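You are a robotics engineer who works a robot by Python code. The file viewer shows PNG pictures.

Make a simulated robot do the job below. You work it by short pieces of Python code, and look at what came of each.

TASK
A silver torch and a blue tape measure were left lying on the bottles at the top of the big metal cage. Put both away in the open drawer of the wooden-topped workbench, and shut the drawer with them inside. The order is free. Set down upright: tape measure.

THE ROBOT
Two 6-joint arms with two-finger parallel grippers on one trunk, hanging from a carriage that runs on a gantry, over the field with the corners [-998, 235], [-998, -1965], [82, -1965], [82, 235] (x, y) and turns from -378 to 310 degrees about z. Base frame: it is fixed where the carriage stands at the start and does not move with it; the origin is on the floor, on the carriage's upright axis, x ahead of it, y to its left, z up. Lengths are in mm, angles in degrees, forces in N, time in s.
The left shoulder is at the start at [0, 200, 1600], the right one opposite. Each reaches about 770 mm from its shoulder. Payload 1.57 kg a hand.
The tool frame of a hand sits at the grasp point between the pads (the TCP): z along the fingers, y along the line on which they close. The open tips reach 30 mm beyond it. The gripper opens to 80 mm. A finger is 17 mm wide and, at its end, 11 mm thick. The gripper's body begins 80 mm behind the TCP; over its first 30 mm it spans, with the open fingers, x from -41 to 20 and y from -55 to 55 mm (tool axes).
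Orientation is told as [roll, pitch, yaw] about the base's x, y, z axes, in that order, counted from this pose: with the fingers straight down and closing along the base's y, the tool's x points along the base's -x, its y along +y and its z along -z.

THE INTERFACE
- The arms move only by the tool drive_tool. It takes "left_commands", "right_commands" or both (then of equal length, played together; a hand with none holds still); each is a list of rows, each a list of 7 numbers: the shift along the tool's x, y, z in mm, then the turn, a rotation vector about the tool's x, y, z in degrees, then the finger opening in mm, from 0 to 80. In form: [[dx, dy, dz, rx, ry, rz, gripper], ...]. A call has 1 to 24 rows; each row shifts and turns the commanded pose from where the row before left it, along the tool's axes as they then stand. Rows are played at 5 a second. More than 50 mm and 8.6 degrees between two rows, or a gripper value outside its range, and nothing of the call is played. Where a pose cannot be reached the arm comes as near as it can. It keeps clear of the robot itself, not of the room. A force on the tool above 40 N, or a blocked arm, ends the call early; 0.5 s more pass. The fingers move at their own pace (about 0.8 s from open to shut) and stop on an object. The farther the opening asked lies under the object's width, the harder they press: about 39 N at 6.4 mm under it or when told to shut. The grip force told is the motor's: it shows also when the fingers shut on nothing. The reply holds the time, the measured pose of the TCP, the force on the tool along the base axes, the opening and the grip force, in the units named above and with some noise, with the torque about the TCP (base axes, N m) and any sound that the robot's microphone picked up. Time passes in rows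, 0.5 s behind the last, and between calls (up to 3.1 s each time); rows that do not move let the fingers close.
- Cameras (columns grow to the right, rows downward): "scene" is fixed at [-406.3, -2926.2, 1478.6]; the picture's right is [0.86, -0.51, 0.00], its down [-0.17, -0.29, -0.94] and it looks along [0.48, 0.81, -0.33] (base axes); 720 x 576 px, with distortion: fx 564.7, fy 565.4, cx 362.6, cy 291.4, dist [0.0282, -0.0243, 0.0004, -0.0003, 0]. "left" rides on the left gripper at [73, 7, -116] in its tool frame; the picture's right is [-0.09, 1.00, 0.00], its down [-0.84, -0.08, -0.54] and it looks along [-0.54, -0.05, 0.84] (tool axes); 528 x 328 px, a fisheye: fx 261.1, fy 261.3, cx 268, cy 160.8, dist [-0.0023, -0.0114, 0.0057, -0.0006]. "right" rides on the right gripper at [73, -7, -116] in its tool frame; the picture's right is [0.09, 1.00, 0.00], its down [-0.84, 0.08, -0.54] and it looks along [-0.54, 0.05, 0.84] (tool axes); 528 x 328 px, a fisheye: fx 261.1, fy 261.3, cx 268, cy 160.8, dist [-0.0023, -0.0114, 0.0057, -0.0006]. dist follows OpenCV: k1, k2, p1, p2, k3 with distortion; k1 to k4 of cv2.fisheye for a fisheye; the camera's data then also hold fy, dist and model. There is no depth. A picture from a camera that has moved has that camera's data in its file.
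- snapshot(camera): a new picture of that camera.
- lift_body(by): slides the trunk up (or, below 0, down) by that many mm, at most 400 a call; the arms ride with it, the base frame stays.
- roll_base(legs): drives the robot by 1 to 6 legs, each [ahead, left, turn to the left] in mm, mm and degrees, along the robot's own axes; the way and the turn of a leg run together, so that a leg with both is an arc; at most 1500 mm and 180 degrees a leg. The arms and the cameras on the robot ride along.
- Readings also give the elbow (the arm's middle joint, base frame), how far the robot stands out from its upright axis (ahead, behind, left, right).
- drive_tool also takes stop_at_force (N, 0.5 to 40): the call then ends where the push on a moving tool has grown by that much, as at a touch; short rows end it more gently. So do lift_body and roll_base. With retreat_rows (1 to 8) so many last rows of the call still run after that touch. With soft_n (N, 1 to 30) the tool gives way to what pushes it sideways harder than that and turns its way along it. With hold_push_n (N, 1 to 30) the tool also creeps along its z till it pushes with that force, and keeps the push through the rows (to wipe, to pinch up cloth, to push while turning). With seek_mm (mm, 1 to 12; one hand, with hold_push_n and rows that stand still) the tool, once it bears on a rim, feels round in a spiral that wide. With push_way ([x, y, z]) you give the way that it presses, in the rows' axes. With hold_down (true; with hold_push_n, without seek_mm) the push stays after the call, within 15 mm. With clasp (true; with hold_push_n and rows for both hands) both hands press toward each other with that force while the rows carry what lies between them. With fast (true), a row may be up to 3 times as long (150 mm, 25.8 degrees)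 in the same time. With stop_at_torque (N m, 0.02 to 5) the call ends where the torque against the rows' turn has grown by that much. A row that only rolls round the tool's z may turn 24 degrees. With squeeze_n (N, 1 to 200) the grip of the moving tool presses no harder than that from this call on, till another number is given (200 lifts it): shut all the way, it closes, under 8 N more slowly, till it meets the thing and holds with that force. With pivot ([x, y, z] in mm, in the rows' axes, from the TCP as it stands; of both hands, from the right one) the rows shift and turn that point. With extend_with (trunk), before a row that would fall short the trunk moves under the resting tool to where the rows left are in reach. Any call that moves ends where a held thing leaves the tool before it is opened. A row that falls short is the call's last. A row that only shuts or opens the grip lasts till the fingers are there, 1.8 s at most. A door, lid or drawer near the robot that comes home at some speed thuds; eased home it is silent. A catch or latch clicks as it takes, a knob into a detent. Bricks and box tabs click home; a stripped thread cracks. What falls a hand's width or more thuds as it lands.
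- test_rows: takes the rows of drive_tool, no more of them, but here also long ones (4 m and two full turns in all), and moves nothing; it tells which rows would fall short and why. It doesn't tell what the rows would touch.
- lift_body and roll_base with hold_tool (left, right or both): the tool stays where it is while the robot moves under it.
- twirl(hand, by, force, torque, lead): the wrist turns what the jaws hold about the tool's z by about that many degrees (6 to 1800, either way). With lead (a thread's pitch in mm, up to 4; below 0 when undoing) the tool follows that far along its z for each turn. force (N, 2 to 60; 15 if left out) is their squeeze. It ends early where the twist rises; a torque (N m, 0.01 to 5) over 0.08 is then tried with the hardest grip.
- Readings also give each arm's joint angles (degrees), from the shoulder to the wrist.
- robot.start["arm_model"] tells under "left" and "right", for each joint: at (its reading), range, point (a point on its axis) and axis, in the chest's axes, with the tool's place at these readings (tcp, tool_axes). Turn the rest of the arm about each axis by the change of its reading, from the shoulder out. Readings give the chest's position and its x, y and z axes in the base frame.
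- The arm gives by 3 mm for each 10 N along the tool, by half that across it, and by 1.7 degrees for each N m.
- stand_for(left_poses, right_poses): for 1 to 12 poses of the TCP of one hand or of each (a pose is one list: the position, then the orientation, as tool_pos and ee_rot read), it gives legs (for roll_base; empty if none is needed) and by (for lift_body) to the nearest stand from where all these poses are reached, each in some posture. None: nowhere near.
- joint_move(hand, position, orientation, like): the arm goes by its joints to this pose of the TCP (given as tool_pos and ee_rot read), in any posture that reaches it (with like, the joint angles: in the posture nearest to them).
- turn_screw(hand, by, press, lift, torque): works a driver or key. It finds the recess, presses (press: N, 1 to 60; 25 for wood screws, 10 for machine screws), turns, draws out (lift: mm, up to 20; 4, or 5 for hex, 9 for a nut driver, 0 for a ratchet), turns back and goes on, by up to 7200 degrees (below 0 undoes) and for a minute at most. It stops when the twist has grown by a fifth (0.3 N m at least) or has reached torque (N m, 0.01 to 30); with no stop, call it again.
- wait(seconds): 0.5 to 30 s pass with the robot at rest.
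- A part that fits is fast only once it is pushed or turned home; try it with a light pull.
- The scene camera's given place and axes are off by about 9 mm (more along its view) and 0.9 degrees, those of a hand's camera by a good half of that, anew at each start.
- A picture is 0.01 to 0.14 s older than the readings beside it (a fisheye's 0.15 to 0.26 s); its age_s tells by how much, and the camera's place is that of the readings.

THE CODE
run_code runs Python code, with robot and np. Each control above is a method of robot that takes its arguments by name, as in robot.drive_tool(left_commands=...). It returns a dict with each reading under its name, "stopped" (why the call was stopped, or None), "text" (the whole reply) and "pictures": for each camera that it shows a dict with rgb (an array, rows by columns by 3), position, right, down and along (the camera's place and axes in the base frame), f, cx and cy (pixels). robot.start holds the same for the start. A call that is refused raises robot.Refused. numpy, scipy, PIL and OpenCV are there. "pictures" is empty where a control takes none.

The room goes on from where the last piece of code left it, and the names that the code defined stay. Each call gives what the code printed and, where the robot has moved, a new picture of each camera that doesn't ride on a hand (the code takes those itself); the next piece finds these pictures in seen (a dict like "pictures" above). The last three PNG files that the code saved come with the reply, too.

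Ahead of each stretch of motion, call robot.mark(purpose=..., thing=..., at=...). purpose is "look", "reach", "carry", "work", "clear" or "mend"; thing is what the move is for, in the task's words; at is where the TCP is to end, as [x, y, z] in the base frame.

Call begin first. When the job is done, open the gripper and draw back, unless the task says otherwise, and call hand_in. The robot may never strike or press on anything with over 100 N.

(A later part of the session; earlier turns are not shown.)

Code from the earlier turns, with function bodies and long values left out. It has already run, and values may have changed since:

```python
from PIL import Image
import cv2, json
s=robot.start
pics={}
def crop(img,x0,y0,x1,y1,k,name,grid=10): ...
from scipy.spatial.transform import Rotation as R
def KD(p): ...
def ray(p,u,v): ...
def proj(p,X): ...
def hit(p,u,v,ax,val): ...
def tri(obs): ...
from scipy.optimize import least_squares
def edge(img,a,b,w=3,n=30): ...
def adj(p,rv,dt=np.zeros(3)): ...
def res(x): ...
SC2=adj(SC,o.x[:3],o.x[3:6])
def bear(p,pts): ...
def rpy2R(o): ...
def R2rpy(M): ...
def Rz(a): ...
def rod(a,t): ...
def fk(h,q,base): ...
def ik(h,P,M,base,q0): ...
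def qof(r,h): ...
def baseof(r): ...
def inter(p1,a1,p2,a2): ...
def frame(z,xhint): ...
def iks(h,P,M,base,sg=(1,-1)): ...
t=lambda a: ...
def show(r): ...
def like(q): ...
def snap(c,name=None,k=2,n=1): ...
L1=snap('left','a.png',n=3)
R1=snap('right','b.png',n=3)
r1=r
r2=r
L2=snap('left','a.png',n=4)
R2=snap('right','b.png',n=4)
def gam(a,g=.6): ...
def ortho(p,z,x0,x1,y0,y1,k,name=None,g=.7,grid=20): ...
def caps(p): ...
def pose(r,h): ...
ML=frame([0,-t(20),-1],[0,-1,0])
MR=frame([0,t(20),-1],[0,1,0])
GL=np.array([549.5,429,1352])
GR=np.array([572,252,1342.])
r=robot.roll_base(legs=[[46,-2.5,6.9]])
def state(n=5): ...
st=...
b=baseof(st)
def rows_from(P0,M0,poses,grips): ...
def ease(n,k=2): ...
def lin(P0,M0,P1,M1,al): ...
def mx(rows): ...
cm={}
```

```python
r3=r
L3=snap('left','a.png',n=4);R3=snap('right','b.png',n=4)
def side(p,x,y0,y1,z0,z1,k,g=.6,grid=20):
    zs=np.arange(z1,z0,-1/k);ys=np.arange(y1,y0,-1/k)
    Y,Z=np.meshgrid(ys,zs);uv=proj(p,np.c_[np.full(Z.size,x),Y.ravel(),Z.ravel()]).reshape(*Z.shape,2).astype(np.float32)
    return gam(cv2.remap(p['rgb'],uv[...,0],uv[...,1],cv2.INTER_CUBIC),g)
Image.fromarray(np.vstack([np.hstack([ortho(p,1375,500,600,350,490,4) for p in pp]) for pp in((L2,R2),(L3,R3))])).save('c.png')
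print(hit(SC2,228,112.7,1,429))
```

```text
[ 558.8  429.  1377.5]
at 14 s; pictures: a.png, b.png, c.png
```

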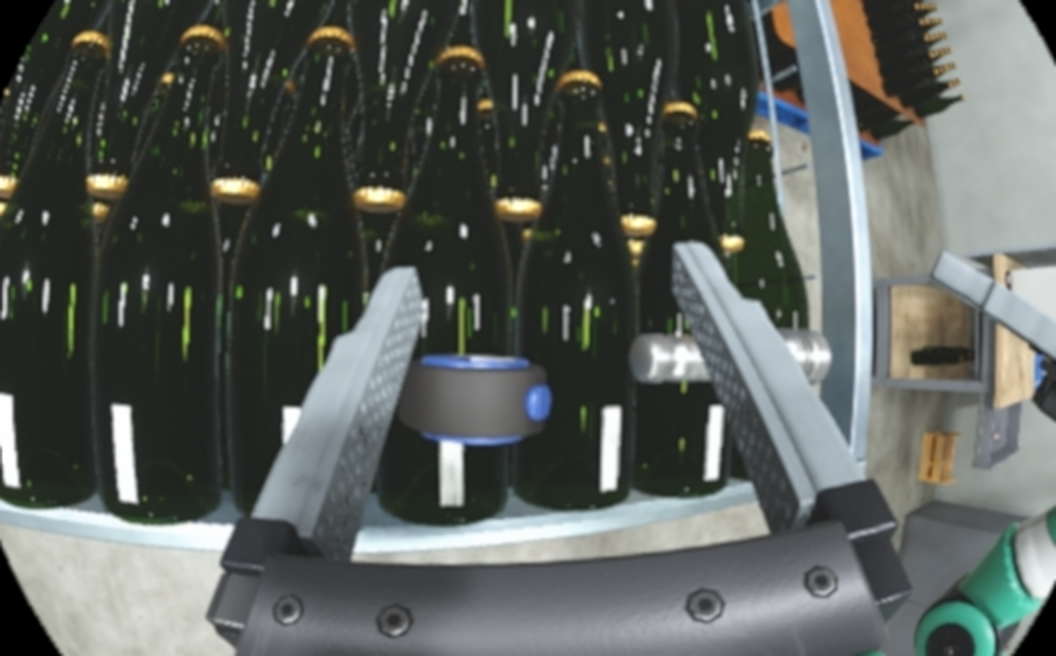

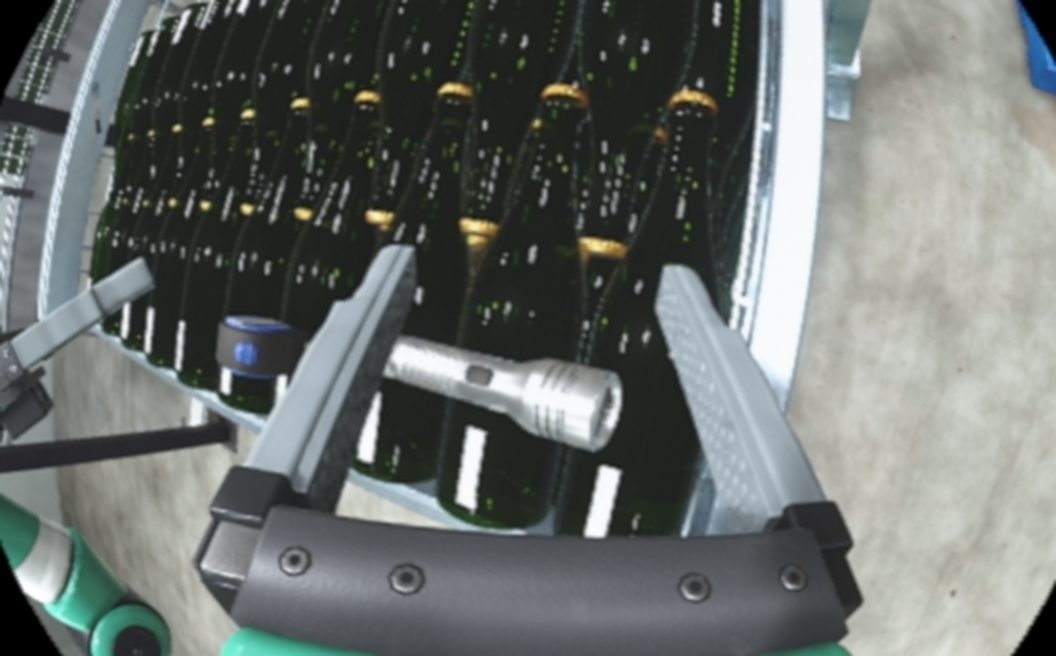

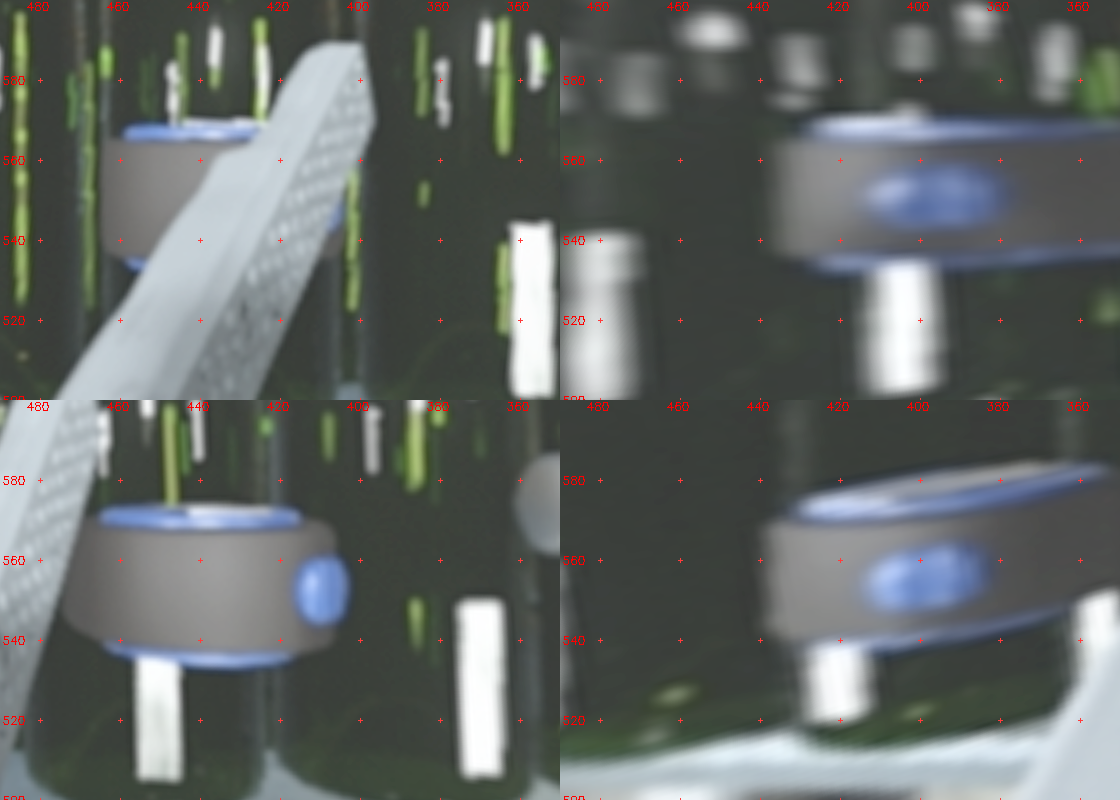

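```python
r=robot.drive_tool(**cm);show(r);r4=r
L4=snap('left','a.png',n=4);R4=snap('right','b.png',n=4)
Image.fromarray(np.vstack([np.hstack([ortho(L4,1355,500,620,350,490,3),ortho(L4,1325,500,620,130,350,3)]),np.hstack([ortho(R4,1355,500,620,350,490,3),ortho(R4,1325,500,620,130,350,3)])])).save('c.png')
```

```text
stopped None
t 17.5
left_tool_pos [549.5, 456.8, 1429.5]
left_ee_rot [0.0, 20.2, 90.0]
left_ft_force [-0.3, 0.0, -0.8]
left_grip_width 66.1
left_gripper_force 0.0
left_joint angles [4.4, 81.3, 0.0, 29.4, -158.5, 113.0, -92.8]
right_tool_pos [572.4, 229.2, 1406.6]
right_ee_rot [0.0, 20.2, -89.9]
right_ft_force [0.3, -0.8, -0.3]
right_grip_width 59.9
right_gripper_force 0.1
right_joint angles [-6.4, 70.7, 0.0, 48.8, -158.6, 113.4, -67.4]
robot x, y, heading [46.3, 234.3, 6.5]
chest position [45.2, 234.0, 1600.2]
  + left joints allow a turn about the tool's z of [80.0, -260.0]
  + right joints allow a turn about the tool's z of [240.0, -100.0]
at 18 s; pictures: scene, a.png, b.png, c.png
```

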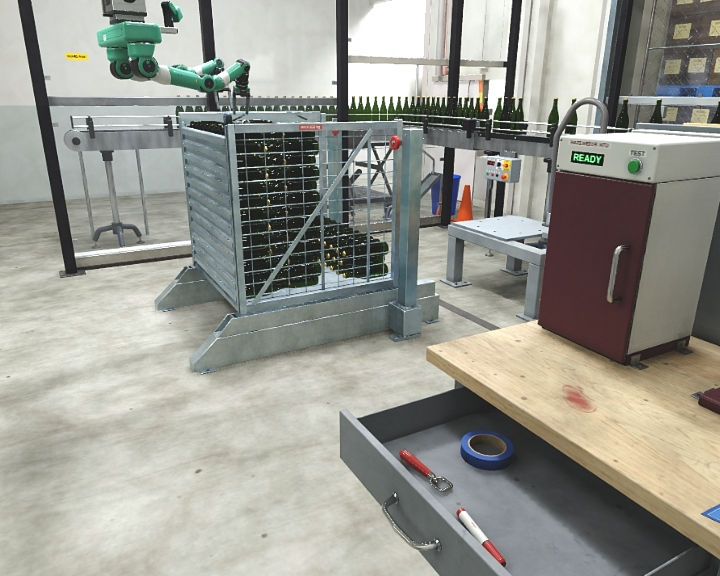

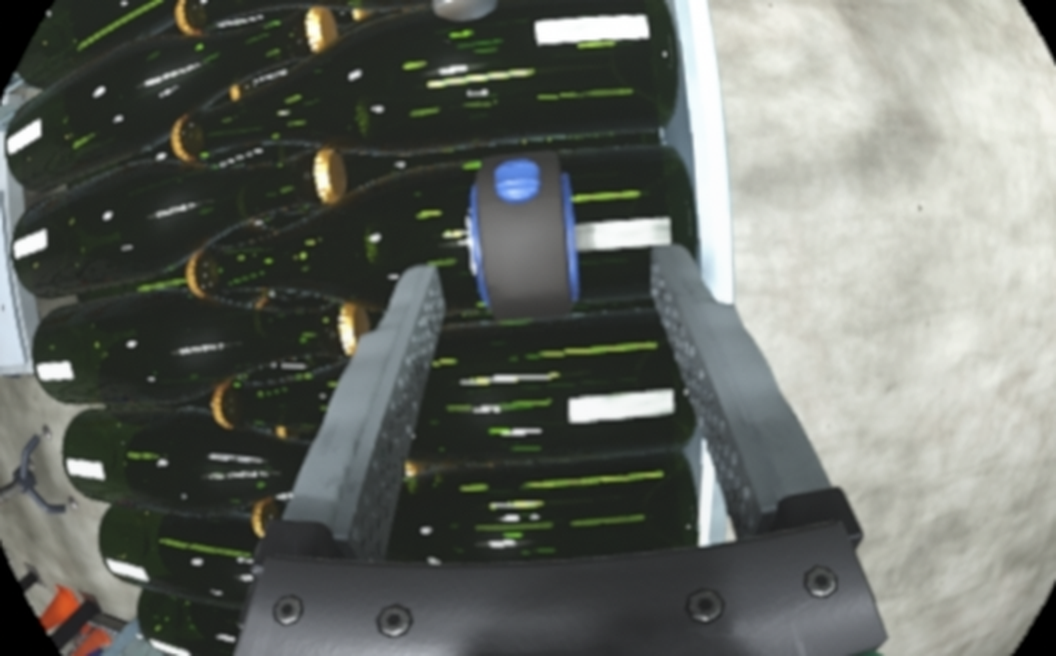

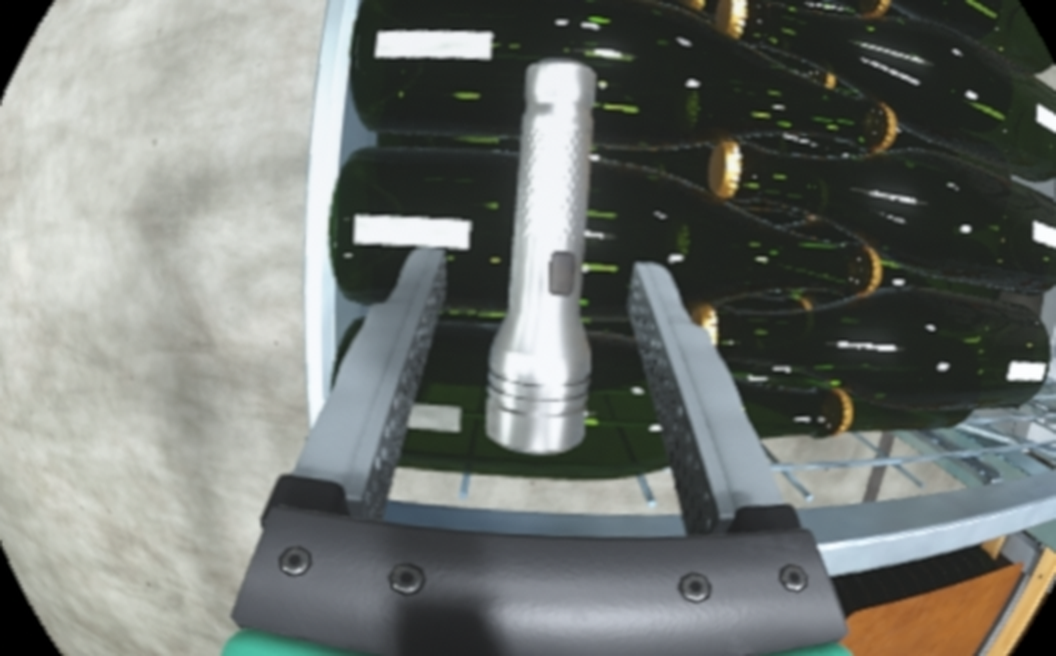

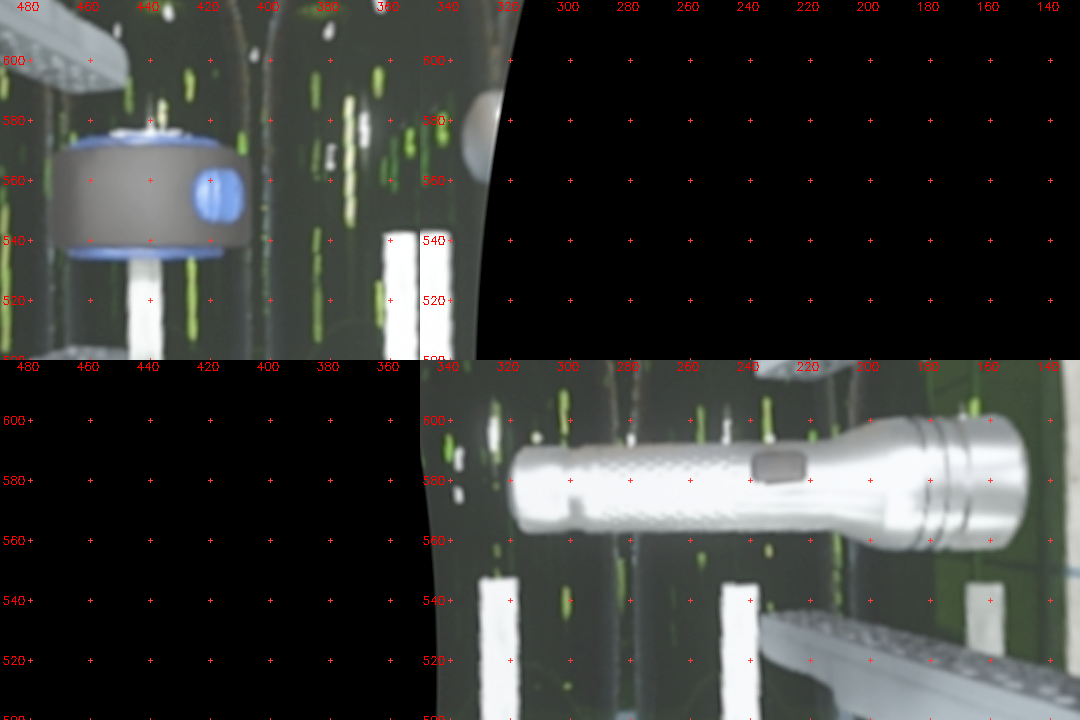

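```python
def tile(items,name,k=10,w=20):
    ims=[]
    for p,u,v in items:
        x0,y0=int(round(u))-w,int(round(v))-w
        pad=cv2.copyMakeBorder(p['rgb'],w,w,w,w,0)[y0+w:y0+3*w,x0+w:x0+3*w]
        im=np.ascontiguousarray(cv2.resize(gam(pad,.7),None,fx=k,fy=k,interpolation=cv2.INTER_CUBIC))
        cv2.drawMarker(im,(int((u-x0+.5)*k),int((v-y0+.5)*k)),(255,0,0),0,14,1);cv2.putText(im,f'{u:.1f},{v:.1f}',(3,12),0,.45,(255,0,0),1);ims.append(im)
    n=4 if k*w>=150 else 6
    while len(ims)%n: ims.append(ims[0]*0)
    Image.fromarray(np.vstack([np.hstack(ims[i:i+n]) for i in range(0,len(ims),n)])).save(name)
tile([(L2,207.5,133),(L2,336.5,121.5),(R2,207,122.5),(R2,332.5,133),(L4,217.5,132.5),(L4,326,123),(R4,222,124),(R4,317.5,131)],'a.png',10,15)
tile([(L2,144,305),(L2,197,310),(L2,353,302.5),(L2,410,290.5),(R2,147,280.5),(R2,203,289),(R2,347.5,293.5),(R2,396.5,288.5)],'b.png',10,15)
capP=[np.array([780,152.9+94.5*i,1270.]) for i in range(6)]+[np.array([668,198+94.5*i,1270.]) for i in range(6)]
def findcap(p,X):
    u,v=proj(p,X)[0]
    if not(12<u<515 and 10<v<315):return None
    a=p['rgb'].astype(int);m=((a[...,0]>90)&(a[...,0]-a[...,2]>25)&(a[...,0]>=a[...,1])).astype(np.uint8)
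    m=cv2.morphologyEx(m,cv2.MORPH_CLOSE,np.ones((3,3)))
    circ=proj(p,[X+[dx,16*np.cos(a_),16*np.sin(a_)] for a_ in np.linspace(0,6.28,20) for dx in(-3,3)])
    w=np.zeros_like(m);cv2.fillConvexPoly(w,cv2.convexHull(circ.round().astype(np.int32)),1);w=cv2.dilate(w,np.ones((9,9)))
    ys,xs=np.nonzero(m*w)
    if len(xs)<15:return None
    mm=cv2.moments(cv2.convexHull(np.c_[xs,ys].astype(np.float32)))
    if mm['m00']<5:return None
    return mm['m10']/mm['m00'],mm['m01']/mm['m00']
views=[('left',L2),('left',L3),('left',L4),('right',R2),('right',R3),('right',R4)]
ob=[]
for vi,(h,p) in enumerate(views):
    for ci in range(6,12):
        c=findcap(p,capP[ci])
        if c: ob.append((vi,ci,c))
print([(i,o[0],o[1]) for i,o in enumerate(ob)])
tile([(views[vi][1],*c) for vi,ci,c in ob],'c.png',5,20)
```

```text
[(0, 0, 6), (1, 0, 7), (2, 0, 8), (3, 0, 9), (4, 0, 10), (5, 1, 6), (6, 1, 7), (7, 1, 8), (8, 1, 9), (9, 1, 10), (10, 1, 11), (11, 2, 8), (12, 2, 9), (13, 3, 6), (14, 3, 7), (15, 3, 8), (16, 3, 9), (17, 3, 10), (18, 4, 6), (19, 4, 7), (20, 4, 8), (21, 4, 9), (22, 4, 10), (23, 4, 11), (24, 5, 6), (25, 5, 7)]
at 18 s; pictures: a.png, b.png, c.png
```

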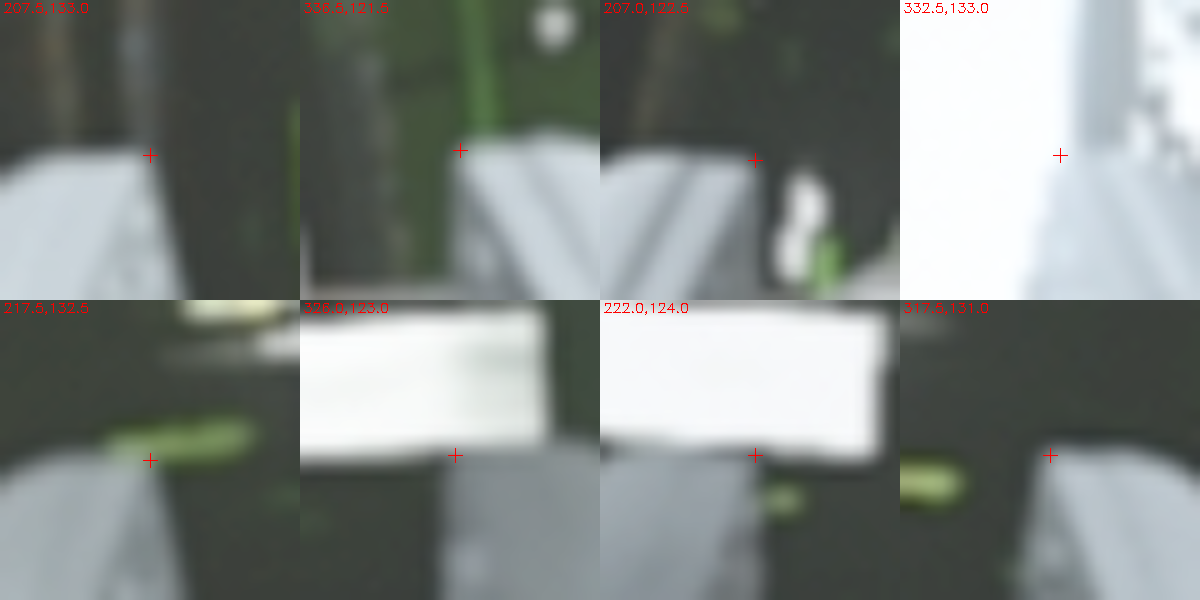

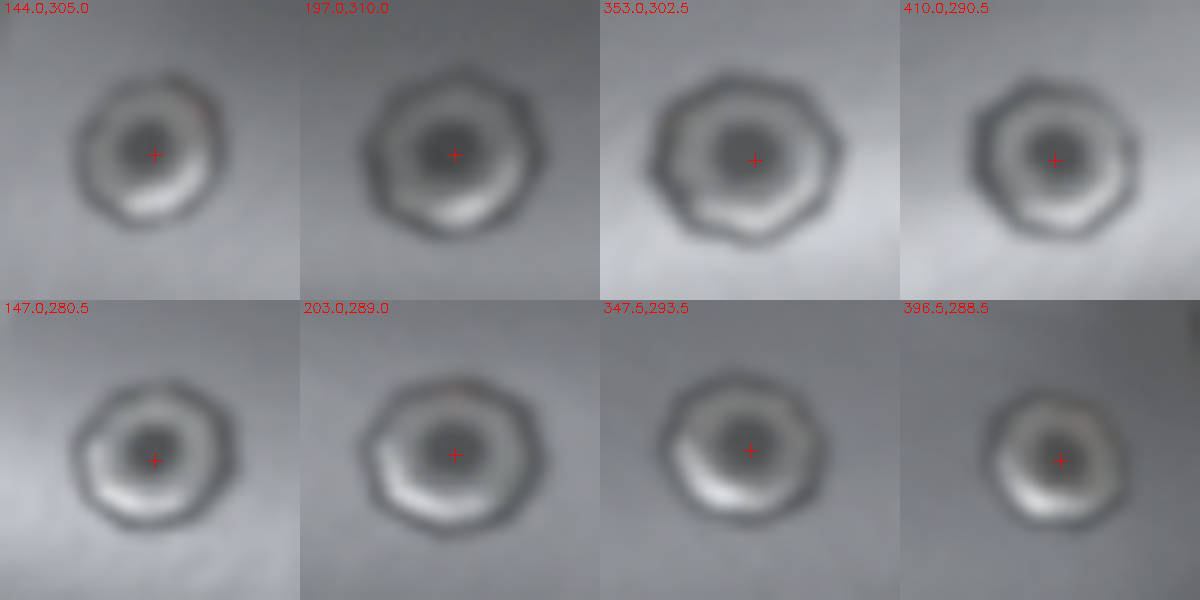

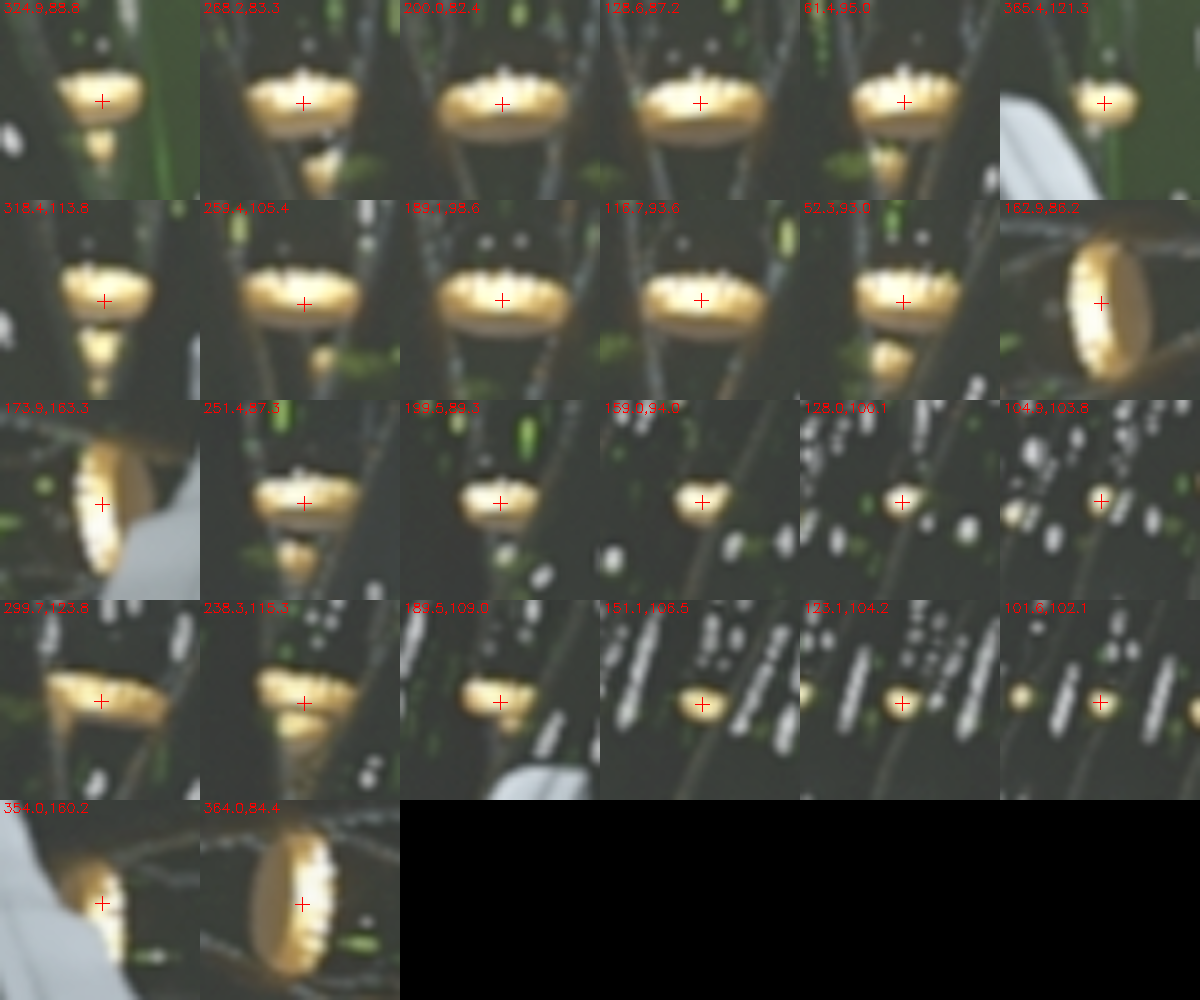

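```python
def camM(p): return np.c_[p['right'],p['down'],p['along']]
def cor(p,e,off=np.zeros(3)):
    q=dict(p);C=camM(p);C2=C@R.from_rotvec(np.radians(e[:3])).as_matrix()
    q['right'],q['down'],q['along']=C2.T;q['position']=p['position']+C@e[3:6]+off;return q
def intool(p,r,h):
    P,M=pose(r,h);q=dict(p)
    for k in('right','down','along'):q[k]=M.T@p[k]
    q['position']=M.T@(p['position']-P);return q
TC={}
for h,pp in(('left',((L2,r2),(L3,r3),(L4,r4),(L1,r1),(pics['left'],s))),('right',((R2,r2),(R3,r3),(R4,r4),(R1,r1),(pics['right'],s)))):
    qs=[intool(p,rr,h) for p,rr in pp];q=dict(qs[0])
    for k in('right','down','along','position'):q[k]=np.mean([x[k] for x in qs],0)
    TC[h]=q;print(h,[x['position'] for x in qs],camM(q).round(4).tolist())
tips=[('left',-40.1,(207.5,133)),('left',40.1,(336.3,121)),('right',-40,(207,122.3)),('right',40,(332.3,133)),('left',-33,(217.8,132)),('left',33,(325.3,122.5)),('right',-30,(222,123.6)),('right',30,(317,130.8))]
scr=[('left',0,-1,(143.5,304.7)),('left',1,-1,(196.8,309.9)),('left',1,1,(352.2,302.2)),('left',0,1,(409.9,290.3)),('right',0,-1,(146.8,280)),('right',1,-1,(202.8,289)),('right',1,1,(346.8,293.4)),('right',0,1,(396.2,288.4))]
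obs=[o for i,o in enumerate(ob) if i not in(12,24,19,16,17,23)]
btn=[(1,(268.8,200.8)),(2,(258,90)),(3,(102,155.5)),(4,(122.5,176))]
def res(x):
    E={'left':x[:6],'right':x[6:12]};off=np.r_[x[12:14],0];r_=[]
    for h,y,uv in tips: r_+=list((proj(cor(TC[h],E[h]),[x[14],y,x[15]])[0]-uv)/.6)
    for h,i,sg,uv in scr: r_+=list((proj(cor(TC[h],E[h]),[x[16],sg*x[17+i]+x[29],x[19+i]])[0]-uv)/.6)
    vs=[cor(p,E[h],off if i in(0,3) else np.zeros(3)) for i,(h,p) in enumerate(views)]
    for vi,ci,c in obs: r_+=list((proj(vs[vi],[x[21]+x[30+ci-6],x[22]+x[23]*(ci-6),x[24]])[0]-c)/1.)
    for vi,c in btn: r_+=list((proj(vs[vi],x[25:28])[0]-c)/1.)
    r_+=list(np.r_[x[:3],x[6:9]]/.5)+list(np.r_[x[3:6],x[9:12]]/3)+list(x[12:14]/2)+[(x[15]-30)/1,(x[16]-20)/2,x[28],x[29]/.3,(x[14]-6)/3]+list(x[30:36]/1.5)
    return np.array(r_)
x0=np.r_[np.zeros(14),5,30,20,30,15,-85,-85,668,198,94.5,1270,552,413,1368,0,0,np.zeros(6)]
o=least_squares(res,x0,loss='soft_l1');print(o.x.round(2).tolist());print(o.fun)
E={'left':o.x[:6],'right':o.x[6:12]}
L4c,R4c,L3c,R3c=cor(L4,E['left']),cor(R4,E['right']),cor(L3,E['left']),cor(R3,E['right'])
Image.fromarray(np.vstack([np.hstack([ortho(L4c,1350,500,620,370,490,4),ortho(R4c,1325,500,620,130,350,4)]),np.hstack([ortho(L3c,1350,500,620,370,490,4),ortho(L3c,1325,500,620,130,350,4)])])).save('c.png')
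def tcp_from(p,h):
    M=camM(p)@np.linalg.inv(camM(TC[h]));M=R.from_matrix(M).as_matrix();return p['position']-M@TC[h]['position'],M
print(tcp_from(L4,'left')[0],tcp_from(R4,'right')[0])
```

```text
left [array([  72.8,    6.4, -117. ]), array([  73.8,    6.8, -118.3]), array([  72.8,    8.4, -115. ]), array([  73. ,    7.2, -117.9]), array([  73.2,    8.9, -117.8])] [[-0.0921, -0.8366, -0.5399], [0.9957, -0.0769, -0.0507], [0.0009, -0.5423, 0.8402]]
right [array([  73.3,   -6.9, -116.3]), array([  73.1,   -6.4, -115.7]), array([  72. ,   -7.3, -115.2]), array([  73.7,   -5.7, -115.7]), array([  72.4,   -6.9, -116.4])] [[0.092, -0.8374, -0.5387], [0.9957, 0.0777, 0.0492], [0.0006, -0.541, 0.8411]]
[0.22, -0.12, 0.47, -3.36, -4.41, 2.12, 0.33, -0.05, 0.2, -0.4, -2.52, -4.84, 0.91, -1.11, 8.91, 29.93, 19.45, 33.04, 18.14, -87.19, -87.18, 673.56, 199.64, 94.43, 1271.63, 557.11, 412.95, 1369.34, 0.0, -0.06, -0.83, 0.94, 0.7, -0.49, -0.31, 0.06]
[-0.6  0.5  0.7  1.  -0.2 -0.1 -0.9 -1.1  0.5  0.1  0.2 -0.2  0.7 -0.6 -0.2  0.1  0.  -0.2 -0.1  0.  -0.2 -0.1  0.1 -0.2 -0.1 -0.1  0.3 -0.   0.5  0.1 -0.3
  0.7  0.2 -1.3  0.8 -0.   1.1  0.4 -0.4 -0.2 -0.6 -0.7 -0.8  0.3  0.3 -0.9  0.2 -0.5  0.2  0.1 -0.2  0.6 -0.6 -0.   0.   0.2 -0.6  0.1 -0.1  1.   0.9  0.8
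 -0.6 -0.2 -0.2  0.   1.4 -0.1  1.7 -0.1 -0.5  0.2 -0.9  0.5 -0.3 -0.6 -0.1 -0.5 -0.2  0.2  0.4 -0.2  0.9  0.7 -0.1  0.4 -1.1 -1.5  0.7 -0.1 -0.8 -1.6  0.5
 -0.6 -0.1 -0.3  0.  -0.2  1.  -0.6  0.6  0.5 -0.3 -0.2  0. ]
[ 548.7  456.8 1427.5] [ 571.7  228.2 1405.8]
at 18 s; pictures: c.png
```

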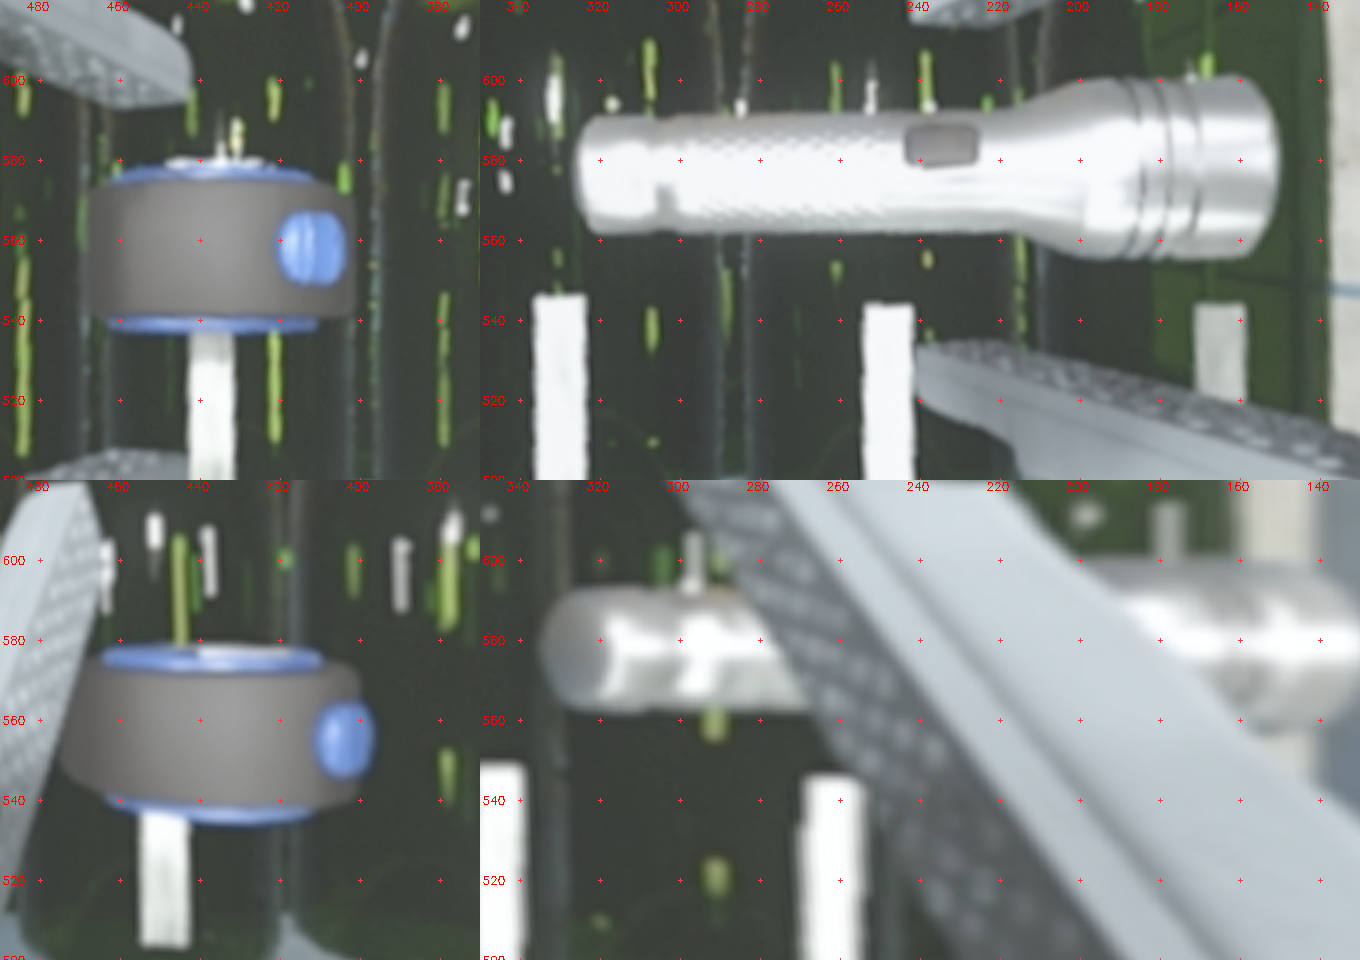

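```python
for h in TC: TC[h]['position']=np.array([73.,7.2 if h=='left' else -6.9,-116.3])
def now(h,n=5):
    ps=[tcp_from(robot.snapshot(camera=h)['pictures'][h],h) for i in range(n)]
    return np.mean([p for p,m in ps],0),R.from_matrix([m for p,m in ps]).mean().as_matrix()
GL=np.array([558.8,435.5,1352]);GR=np.array([577.3,254,1344.5])
cm={}
for h,G,M,op in(('left',GL,ML,66),('right',GR,MR,50)):
    P0,M0=now(h);print(P0,R2rpy(M0),ik(h,G,M,b,qof(r,h)))
    al=ease(8);ps=lin(P0,M0,G,M,al)
    ps=[(np.array([P0[0]+(G[0]-P0[0])*min(1,a*2.2),p[1],p[2]]),m) for (p,m),a in zip(ps,al)]
    cm[h+'_commands']=rows_from(P0,M0,ps,[op]*8)
tr=robot.test_rows(**cm)['text'];print(tr)
if tr.startswith('every'):
    robot.mark(purpose='reach',thing='tape measure (left hand) and torch (right hand)',at=GL.tolist())
    r=robot.drive_tool(**cm,stop_at_force=5);show(r);r5=r
    L5=snap('left','a.png',n=3);R5=snap('right','b.png',n=3);S5=snap('scene',n=6)
    crop(S5['rgb'],200,60,280,135,12,'c.png',5)
```

```text
[ 548.4  457.  1428.3] [-0.1 20.  90.1] (array([   2. ,   79.8,   14.4, -160.1,   96.7,  -96.6]), np.float64(1.0423583502471059))
[ 572.   228.2 1405.3] [ -0.  20. -90.] (array([  -9. ,   68.6,   38.1, -160.4,  100.5,  -69.8]), np.float64(1.412259094153221e-13))
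left hand would fall short: row 4 (row 4: the arm is stretched; short by 11.0 mm and 0.0 degrees; the last pose is in reach with the trunk moved by -50.0 mm; with extend_with the robot looks for a place from which the rows are in reach)
at 18 s; pictures: scene
```

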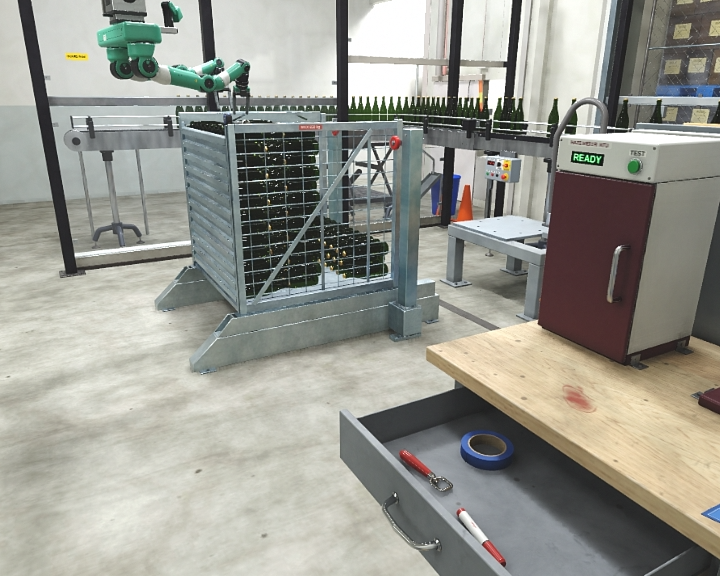

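```python
robot.mark(purpose='reach',thing='tape measure (left hand) and torch (right hand)',at=GL.tolist())
r=robot.roll_base(legs=[[11,-1.3,0]]);b=baseof(r);print(b,r['stopped'])
L4b=cor(snap('left',n=5),E['left']);R4b=cor(snap('right',n=5),E['right'])
Image.fromarray(np.hstack([ortho(L4b,1350,500,620,370,490,4),ortho(R4b,1325,500,620,130,350,4)])).save('c.png')
def plan_down():
    cm={}
    for h,G,M,op in(('left',GL,ML,66),('right',GR,MR,50)):
        P0,M0=now(h);print(P0,R2rpy(M0),ik(h,G,M,b,qof(r,h)),ik(h,G+[0,0,60],M,b,qof(r,h)))
        al=ease(8);ps=lin(P0,M0,G,M,al)
        ps=[(np.array([P0[0]+(G[0]-P0[0])*min(1,a*2.2),p[1],p[2]]),m) for (p,m),a in zip(ps,al)]
        cm[h+'_commands']=rows_from(P0,M0,ps,[op]*8)
    print(robot.test_rows(**cm)['text']);return cm
cm=plan_down()
```

```text
[54.6, 233.5, 6.8, 1600.1] None
[ 560.7  456.6 1429.9] [-0.1 20.1 90.1] (array([   1.9,   71.7,   32.8, -159.3,  106.6,  -93.1]), np.float64(4.6454326758121765e-12)) (array([   1.9,   77.7,   33.8, -158.4,  113.1,  -90.4]), np.float64(1.9892194776559194e-13))
[ 584.2  228.3 1406.3] [  0.1  19.9 -90. ] (array([  -9.1,   64.6,   47. , -160.1,  105. ,  -67.8]), np.float64(6.003152467976578e-12)) (array([  -9.1,   70.7,   48.3, -159.2,  111.9,  -65.1]), np.float64(4.6317720816335125e-12))
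every row is in reach
at 18 s; pictures: scene, c.png
```

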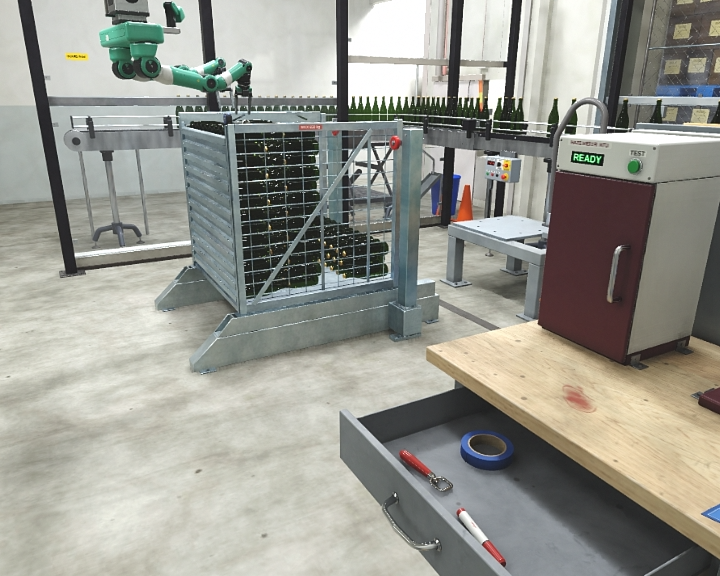

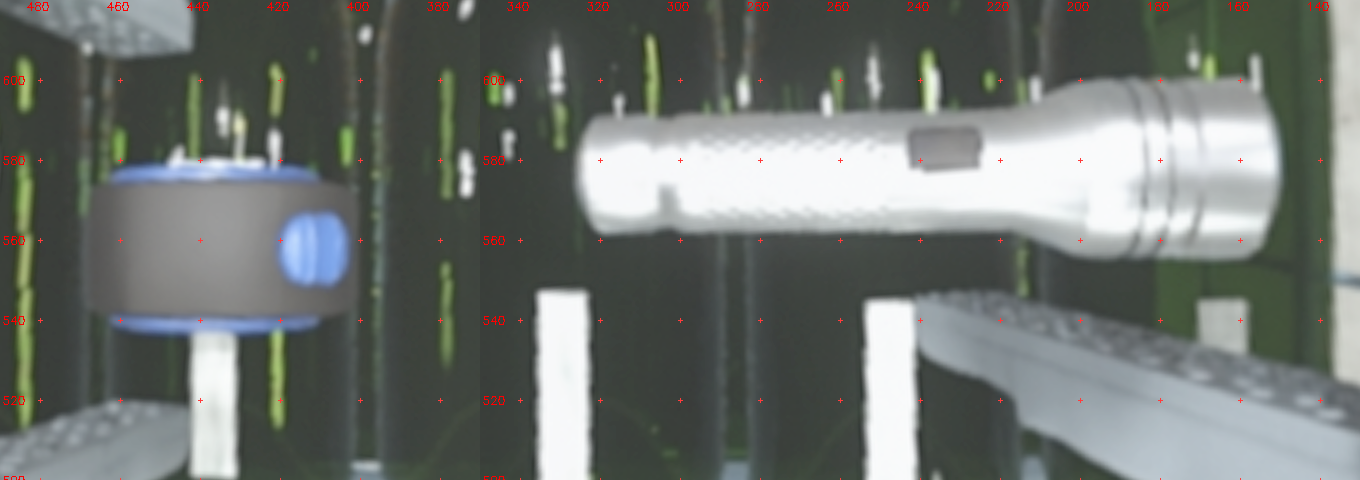

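```python
r=robot.drive_tool(**cm,stop_at_force=5);show(r);r5=r
L5=snap('left','a.png',n=3);R5=snap('right','b.png',n=3);S5=snap('scene',n=6)
crop(S5['rgb'],200,60,280,135,12,'c.png',5)
print(now('left')[0],now('right')[0])
```

```text
stopped None
t 22.2
left_tool_pos [555.7, 436.4, 1349.5]
left_ee_rot [0.0, 20.2, 90.1]
left_ft_force [0.2, 0.6, -0.3]
left_grip_width 66.1
left_gripper_force 0.0
left_joint angles [2.2, 69.5, 0.0, 37.5, -158.9, 108.8, -92.2]
right_tool_pos [576.1, 255.0, 1346.0]
right_ee_rot [0.0, 20.2, -89.9]
right_ft_force [1.0, -0.4, 0.5]
right_grip_width 50.2
right_gripper_force 0.1
right_joint angles [-9.4, 64.4, 0.0, 47.9, -160.0, 105.6, -67.5]
robot x, y, heading [54.1, 232.1, 6.8]
chest position [54.4, 233.6, 1600.1]
  + left joints allow a turn about the tool's z of [80.0, -260.0]
  + right joints allow a turn about the tool's z of [240.0, -100.0]
[ 556.1  436.2 1349.9] [ 576.   254.9 1345.6]
at 22 s; pictures: scene, a.png, b.png, c.png
```

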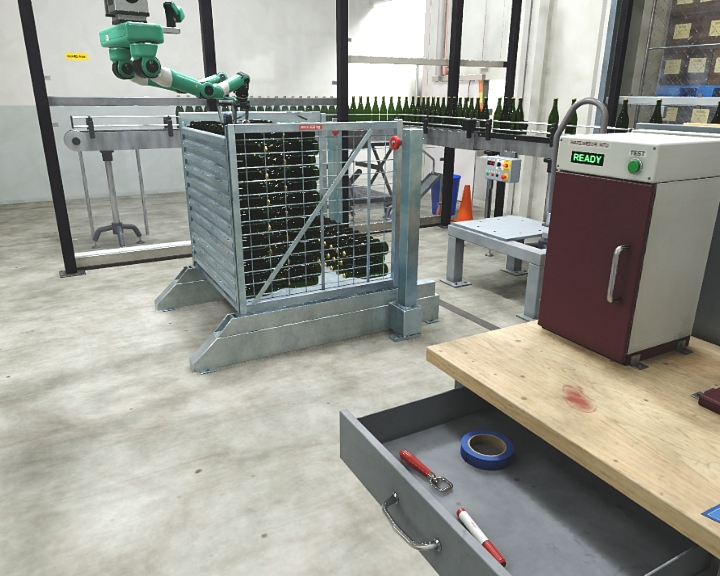

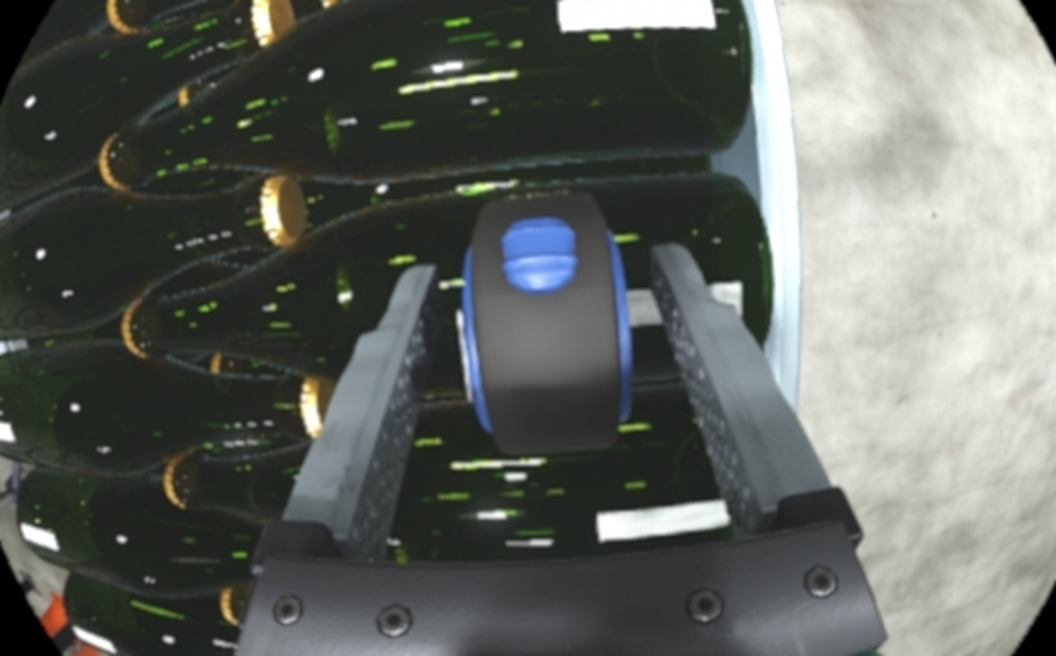

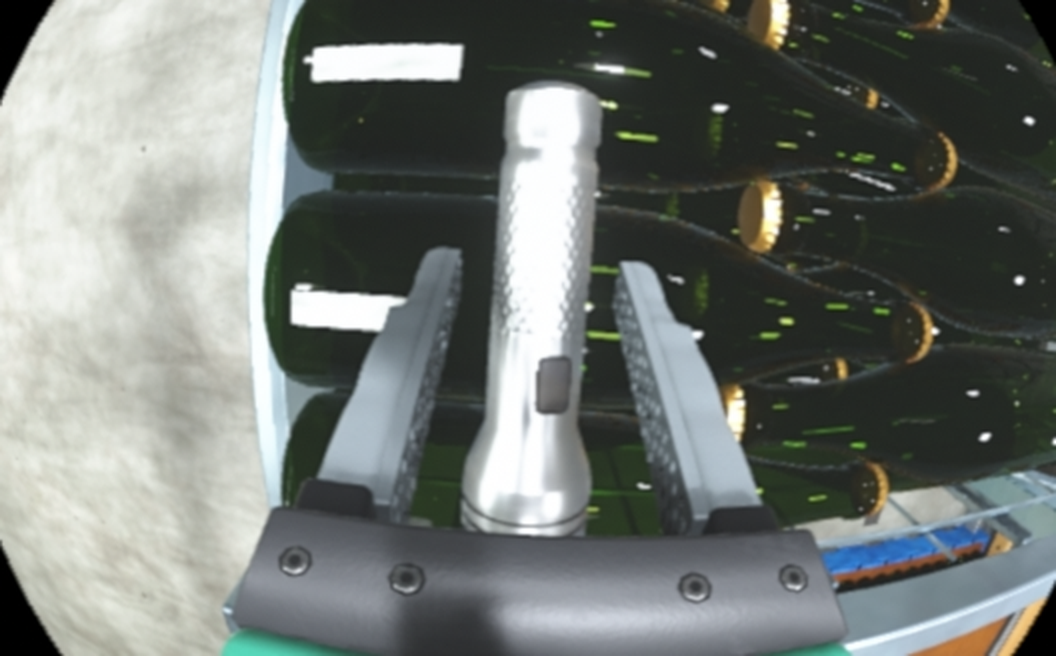

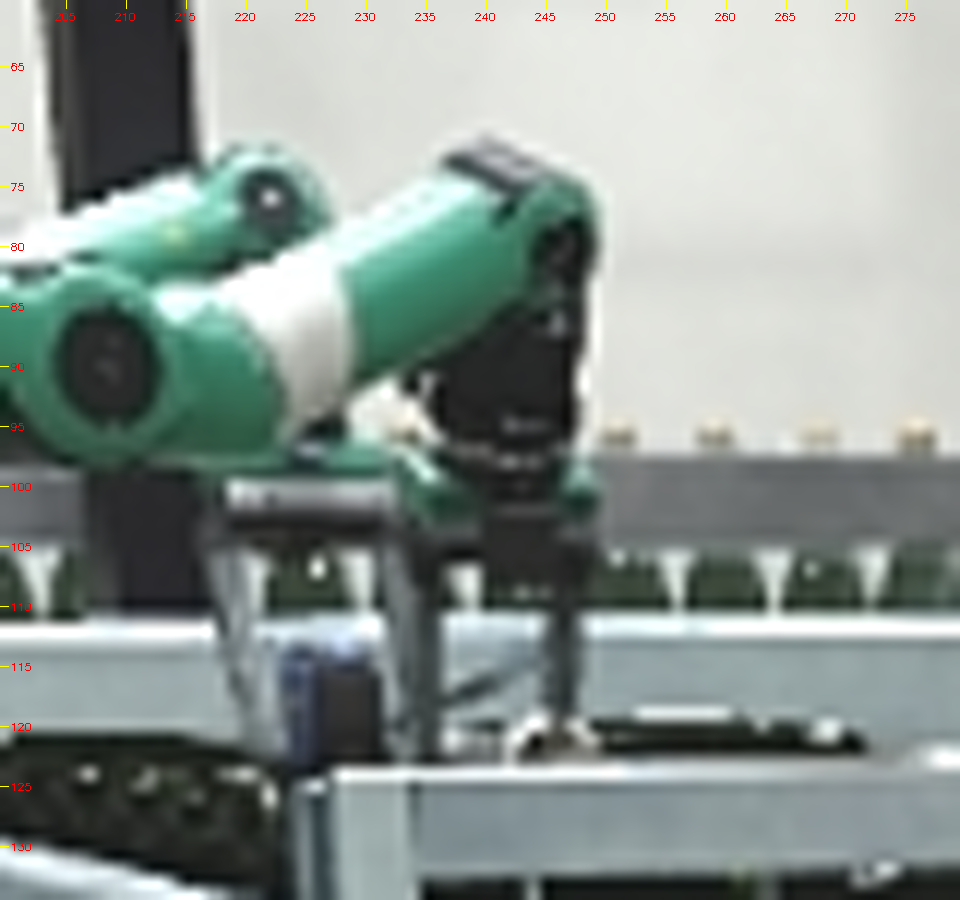

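```python
L5c=cor(L5,E['left']);R5c=cor(R5,E['right'])
print('switch',tri([(R5c,276.3,192),(R4c,280.6,136.5),(R3c,239.3,187.3)]))
print('button',tri([(L5c,269.5,127),(L4c,258,90),(L3c,268.8,200.8),(R3c,122.5,176)]))
Image.fromarray(np.hstack([ortho(L5c,1350,500,620,370,490,4),ortho(R5c,1325,500,620,130,350,4)])).save('c.png')
```

```text
switch (array([ 582.5,  236.2, 1336.6]), [0.5, 0.4, 0.3])
button (array([ 557. ,  413. , 1369.3]), [1.1, 0.5, 1.1, 0.5])
at 22 s; pictures: c.png
```

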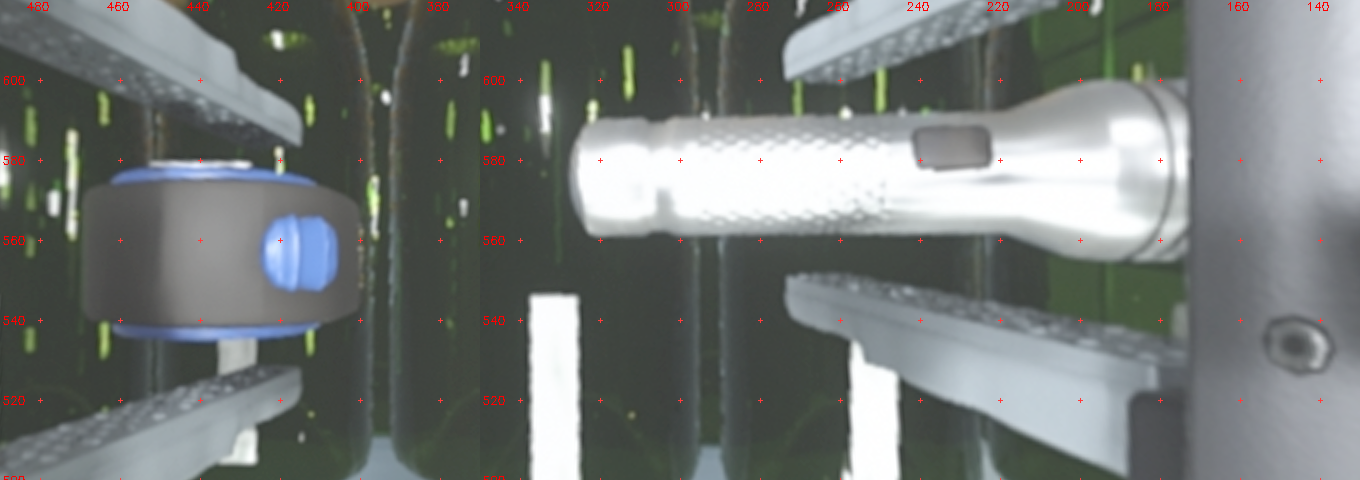

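```python
def w(M,d,g_): return [float(v) for v in np.r_[M.T@np.array(d,float),0,0,0,g_]]
r=robot.drive_tool(left_commands=[w(ML,[1,-.5,0],58),w(ML,[.8,-.5,0],52)],right_commands=[w(MR,[.4,.8,-2.7],44),w(MR,[.3,.5,-1.8],39)],stop_at_force=3)
print(r['stopped'],r['right_ft_force'],r['right_tool_pos'],r['left_ft_force'],r['left_tool_pos'])
if not r['stopped'] and abs(r['right_ft_force'][2])<4:
    r=robot.drive_tool(left_commands=[w(ML,[0,0,0],0)]*2,right_commands=[w(MR,[0,0,0],0)]*2)
show(r);r6=r
L6=snap('left','a.png',n=3);R6=snap('right','b.png',n=3)
PL6,ML6=now('left');PR6,MR6=now('right');print(PL6,R2rpy(ML6),PR6,R2rpy(MR6))
```

```text
None [-0.3, 0.9, -1.2] [577.3, 256.3, 1341.6] [-0.1, 0.6, 0.0] [559.4, 434.5, 1349.9]
stopped None
t 24.0
left_tool_pos [559.5, 434.5, 1350.0]
left_ee_rot [-0.1, 20.2, 90.0]
left_ft_force [0.3, -0.3, 0.0]
left_grip_width 31.8
left_gripper_force 39.3
left_joint angles [2.1, 70.2, 0.0, 35.9, -159.0, 107.8, -92.5]
right_tool_pos [577.3, 256.4, 1341.6]
right_ee_rot [0.0, 20.2, -89.9]
right_ft_force [0.4, -0.6, 0.1]
right_grip_width 29.0
right_gripper_force 39.1
right_joint angles [-9.5, 64.5, 0.0, 46.6, -160.1, 104.4, -67.8]
robot x, y, heading [54.1, 232.1, 6.8]
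chest position [54.5, 233.6, 1600.1]
  + left_mean force [-0.43, 0.03, 0.1]
  + right_mean force [0.22, 0.06, -0.01]
  + left joints allow a turn about the tool's z of [80.0, -260.0]
  + right joints allow a turn about the tool's z of [240.0, -100.0]
[ 558.4  435.2 1350.4] [-0.2 20.  90.1] [ 578.3  256.  1341. ] [  0.1  20.  -90. ]
at 24 s; pictures: scene, a.png, b.png
```

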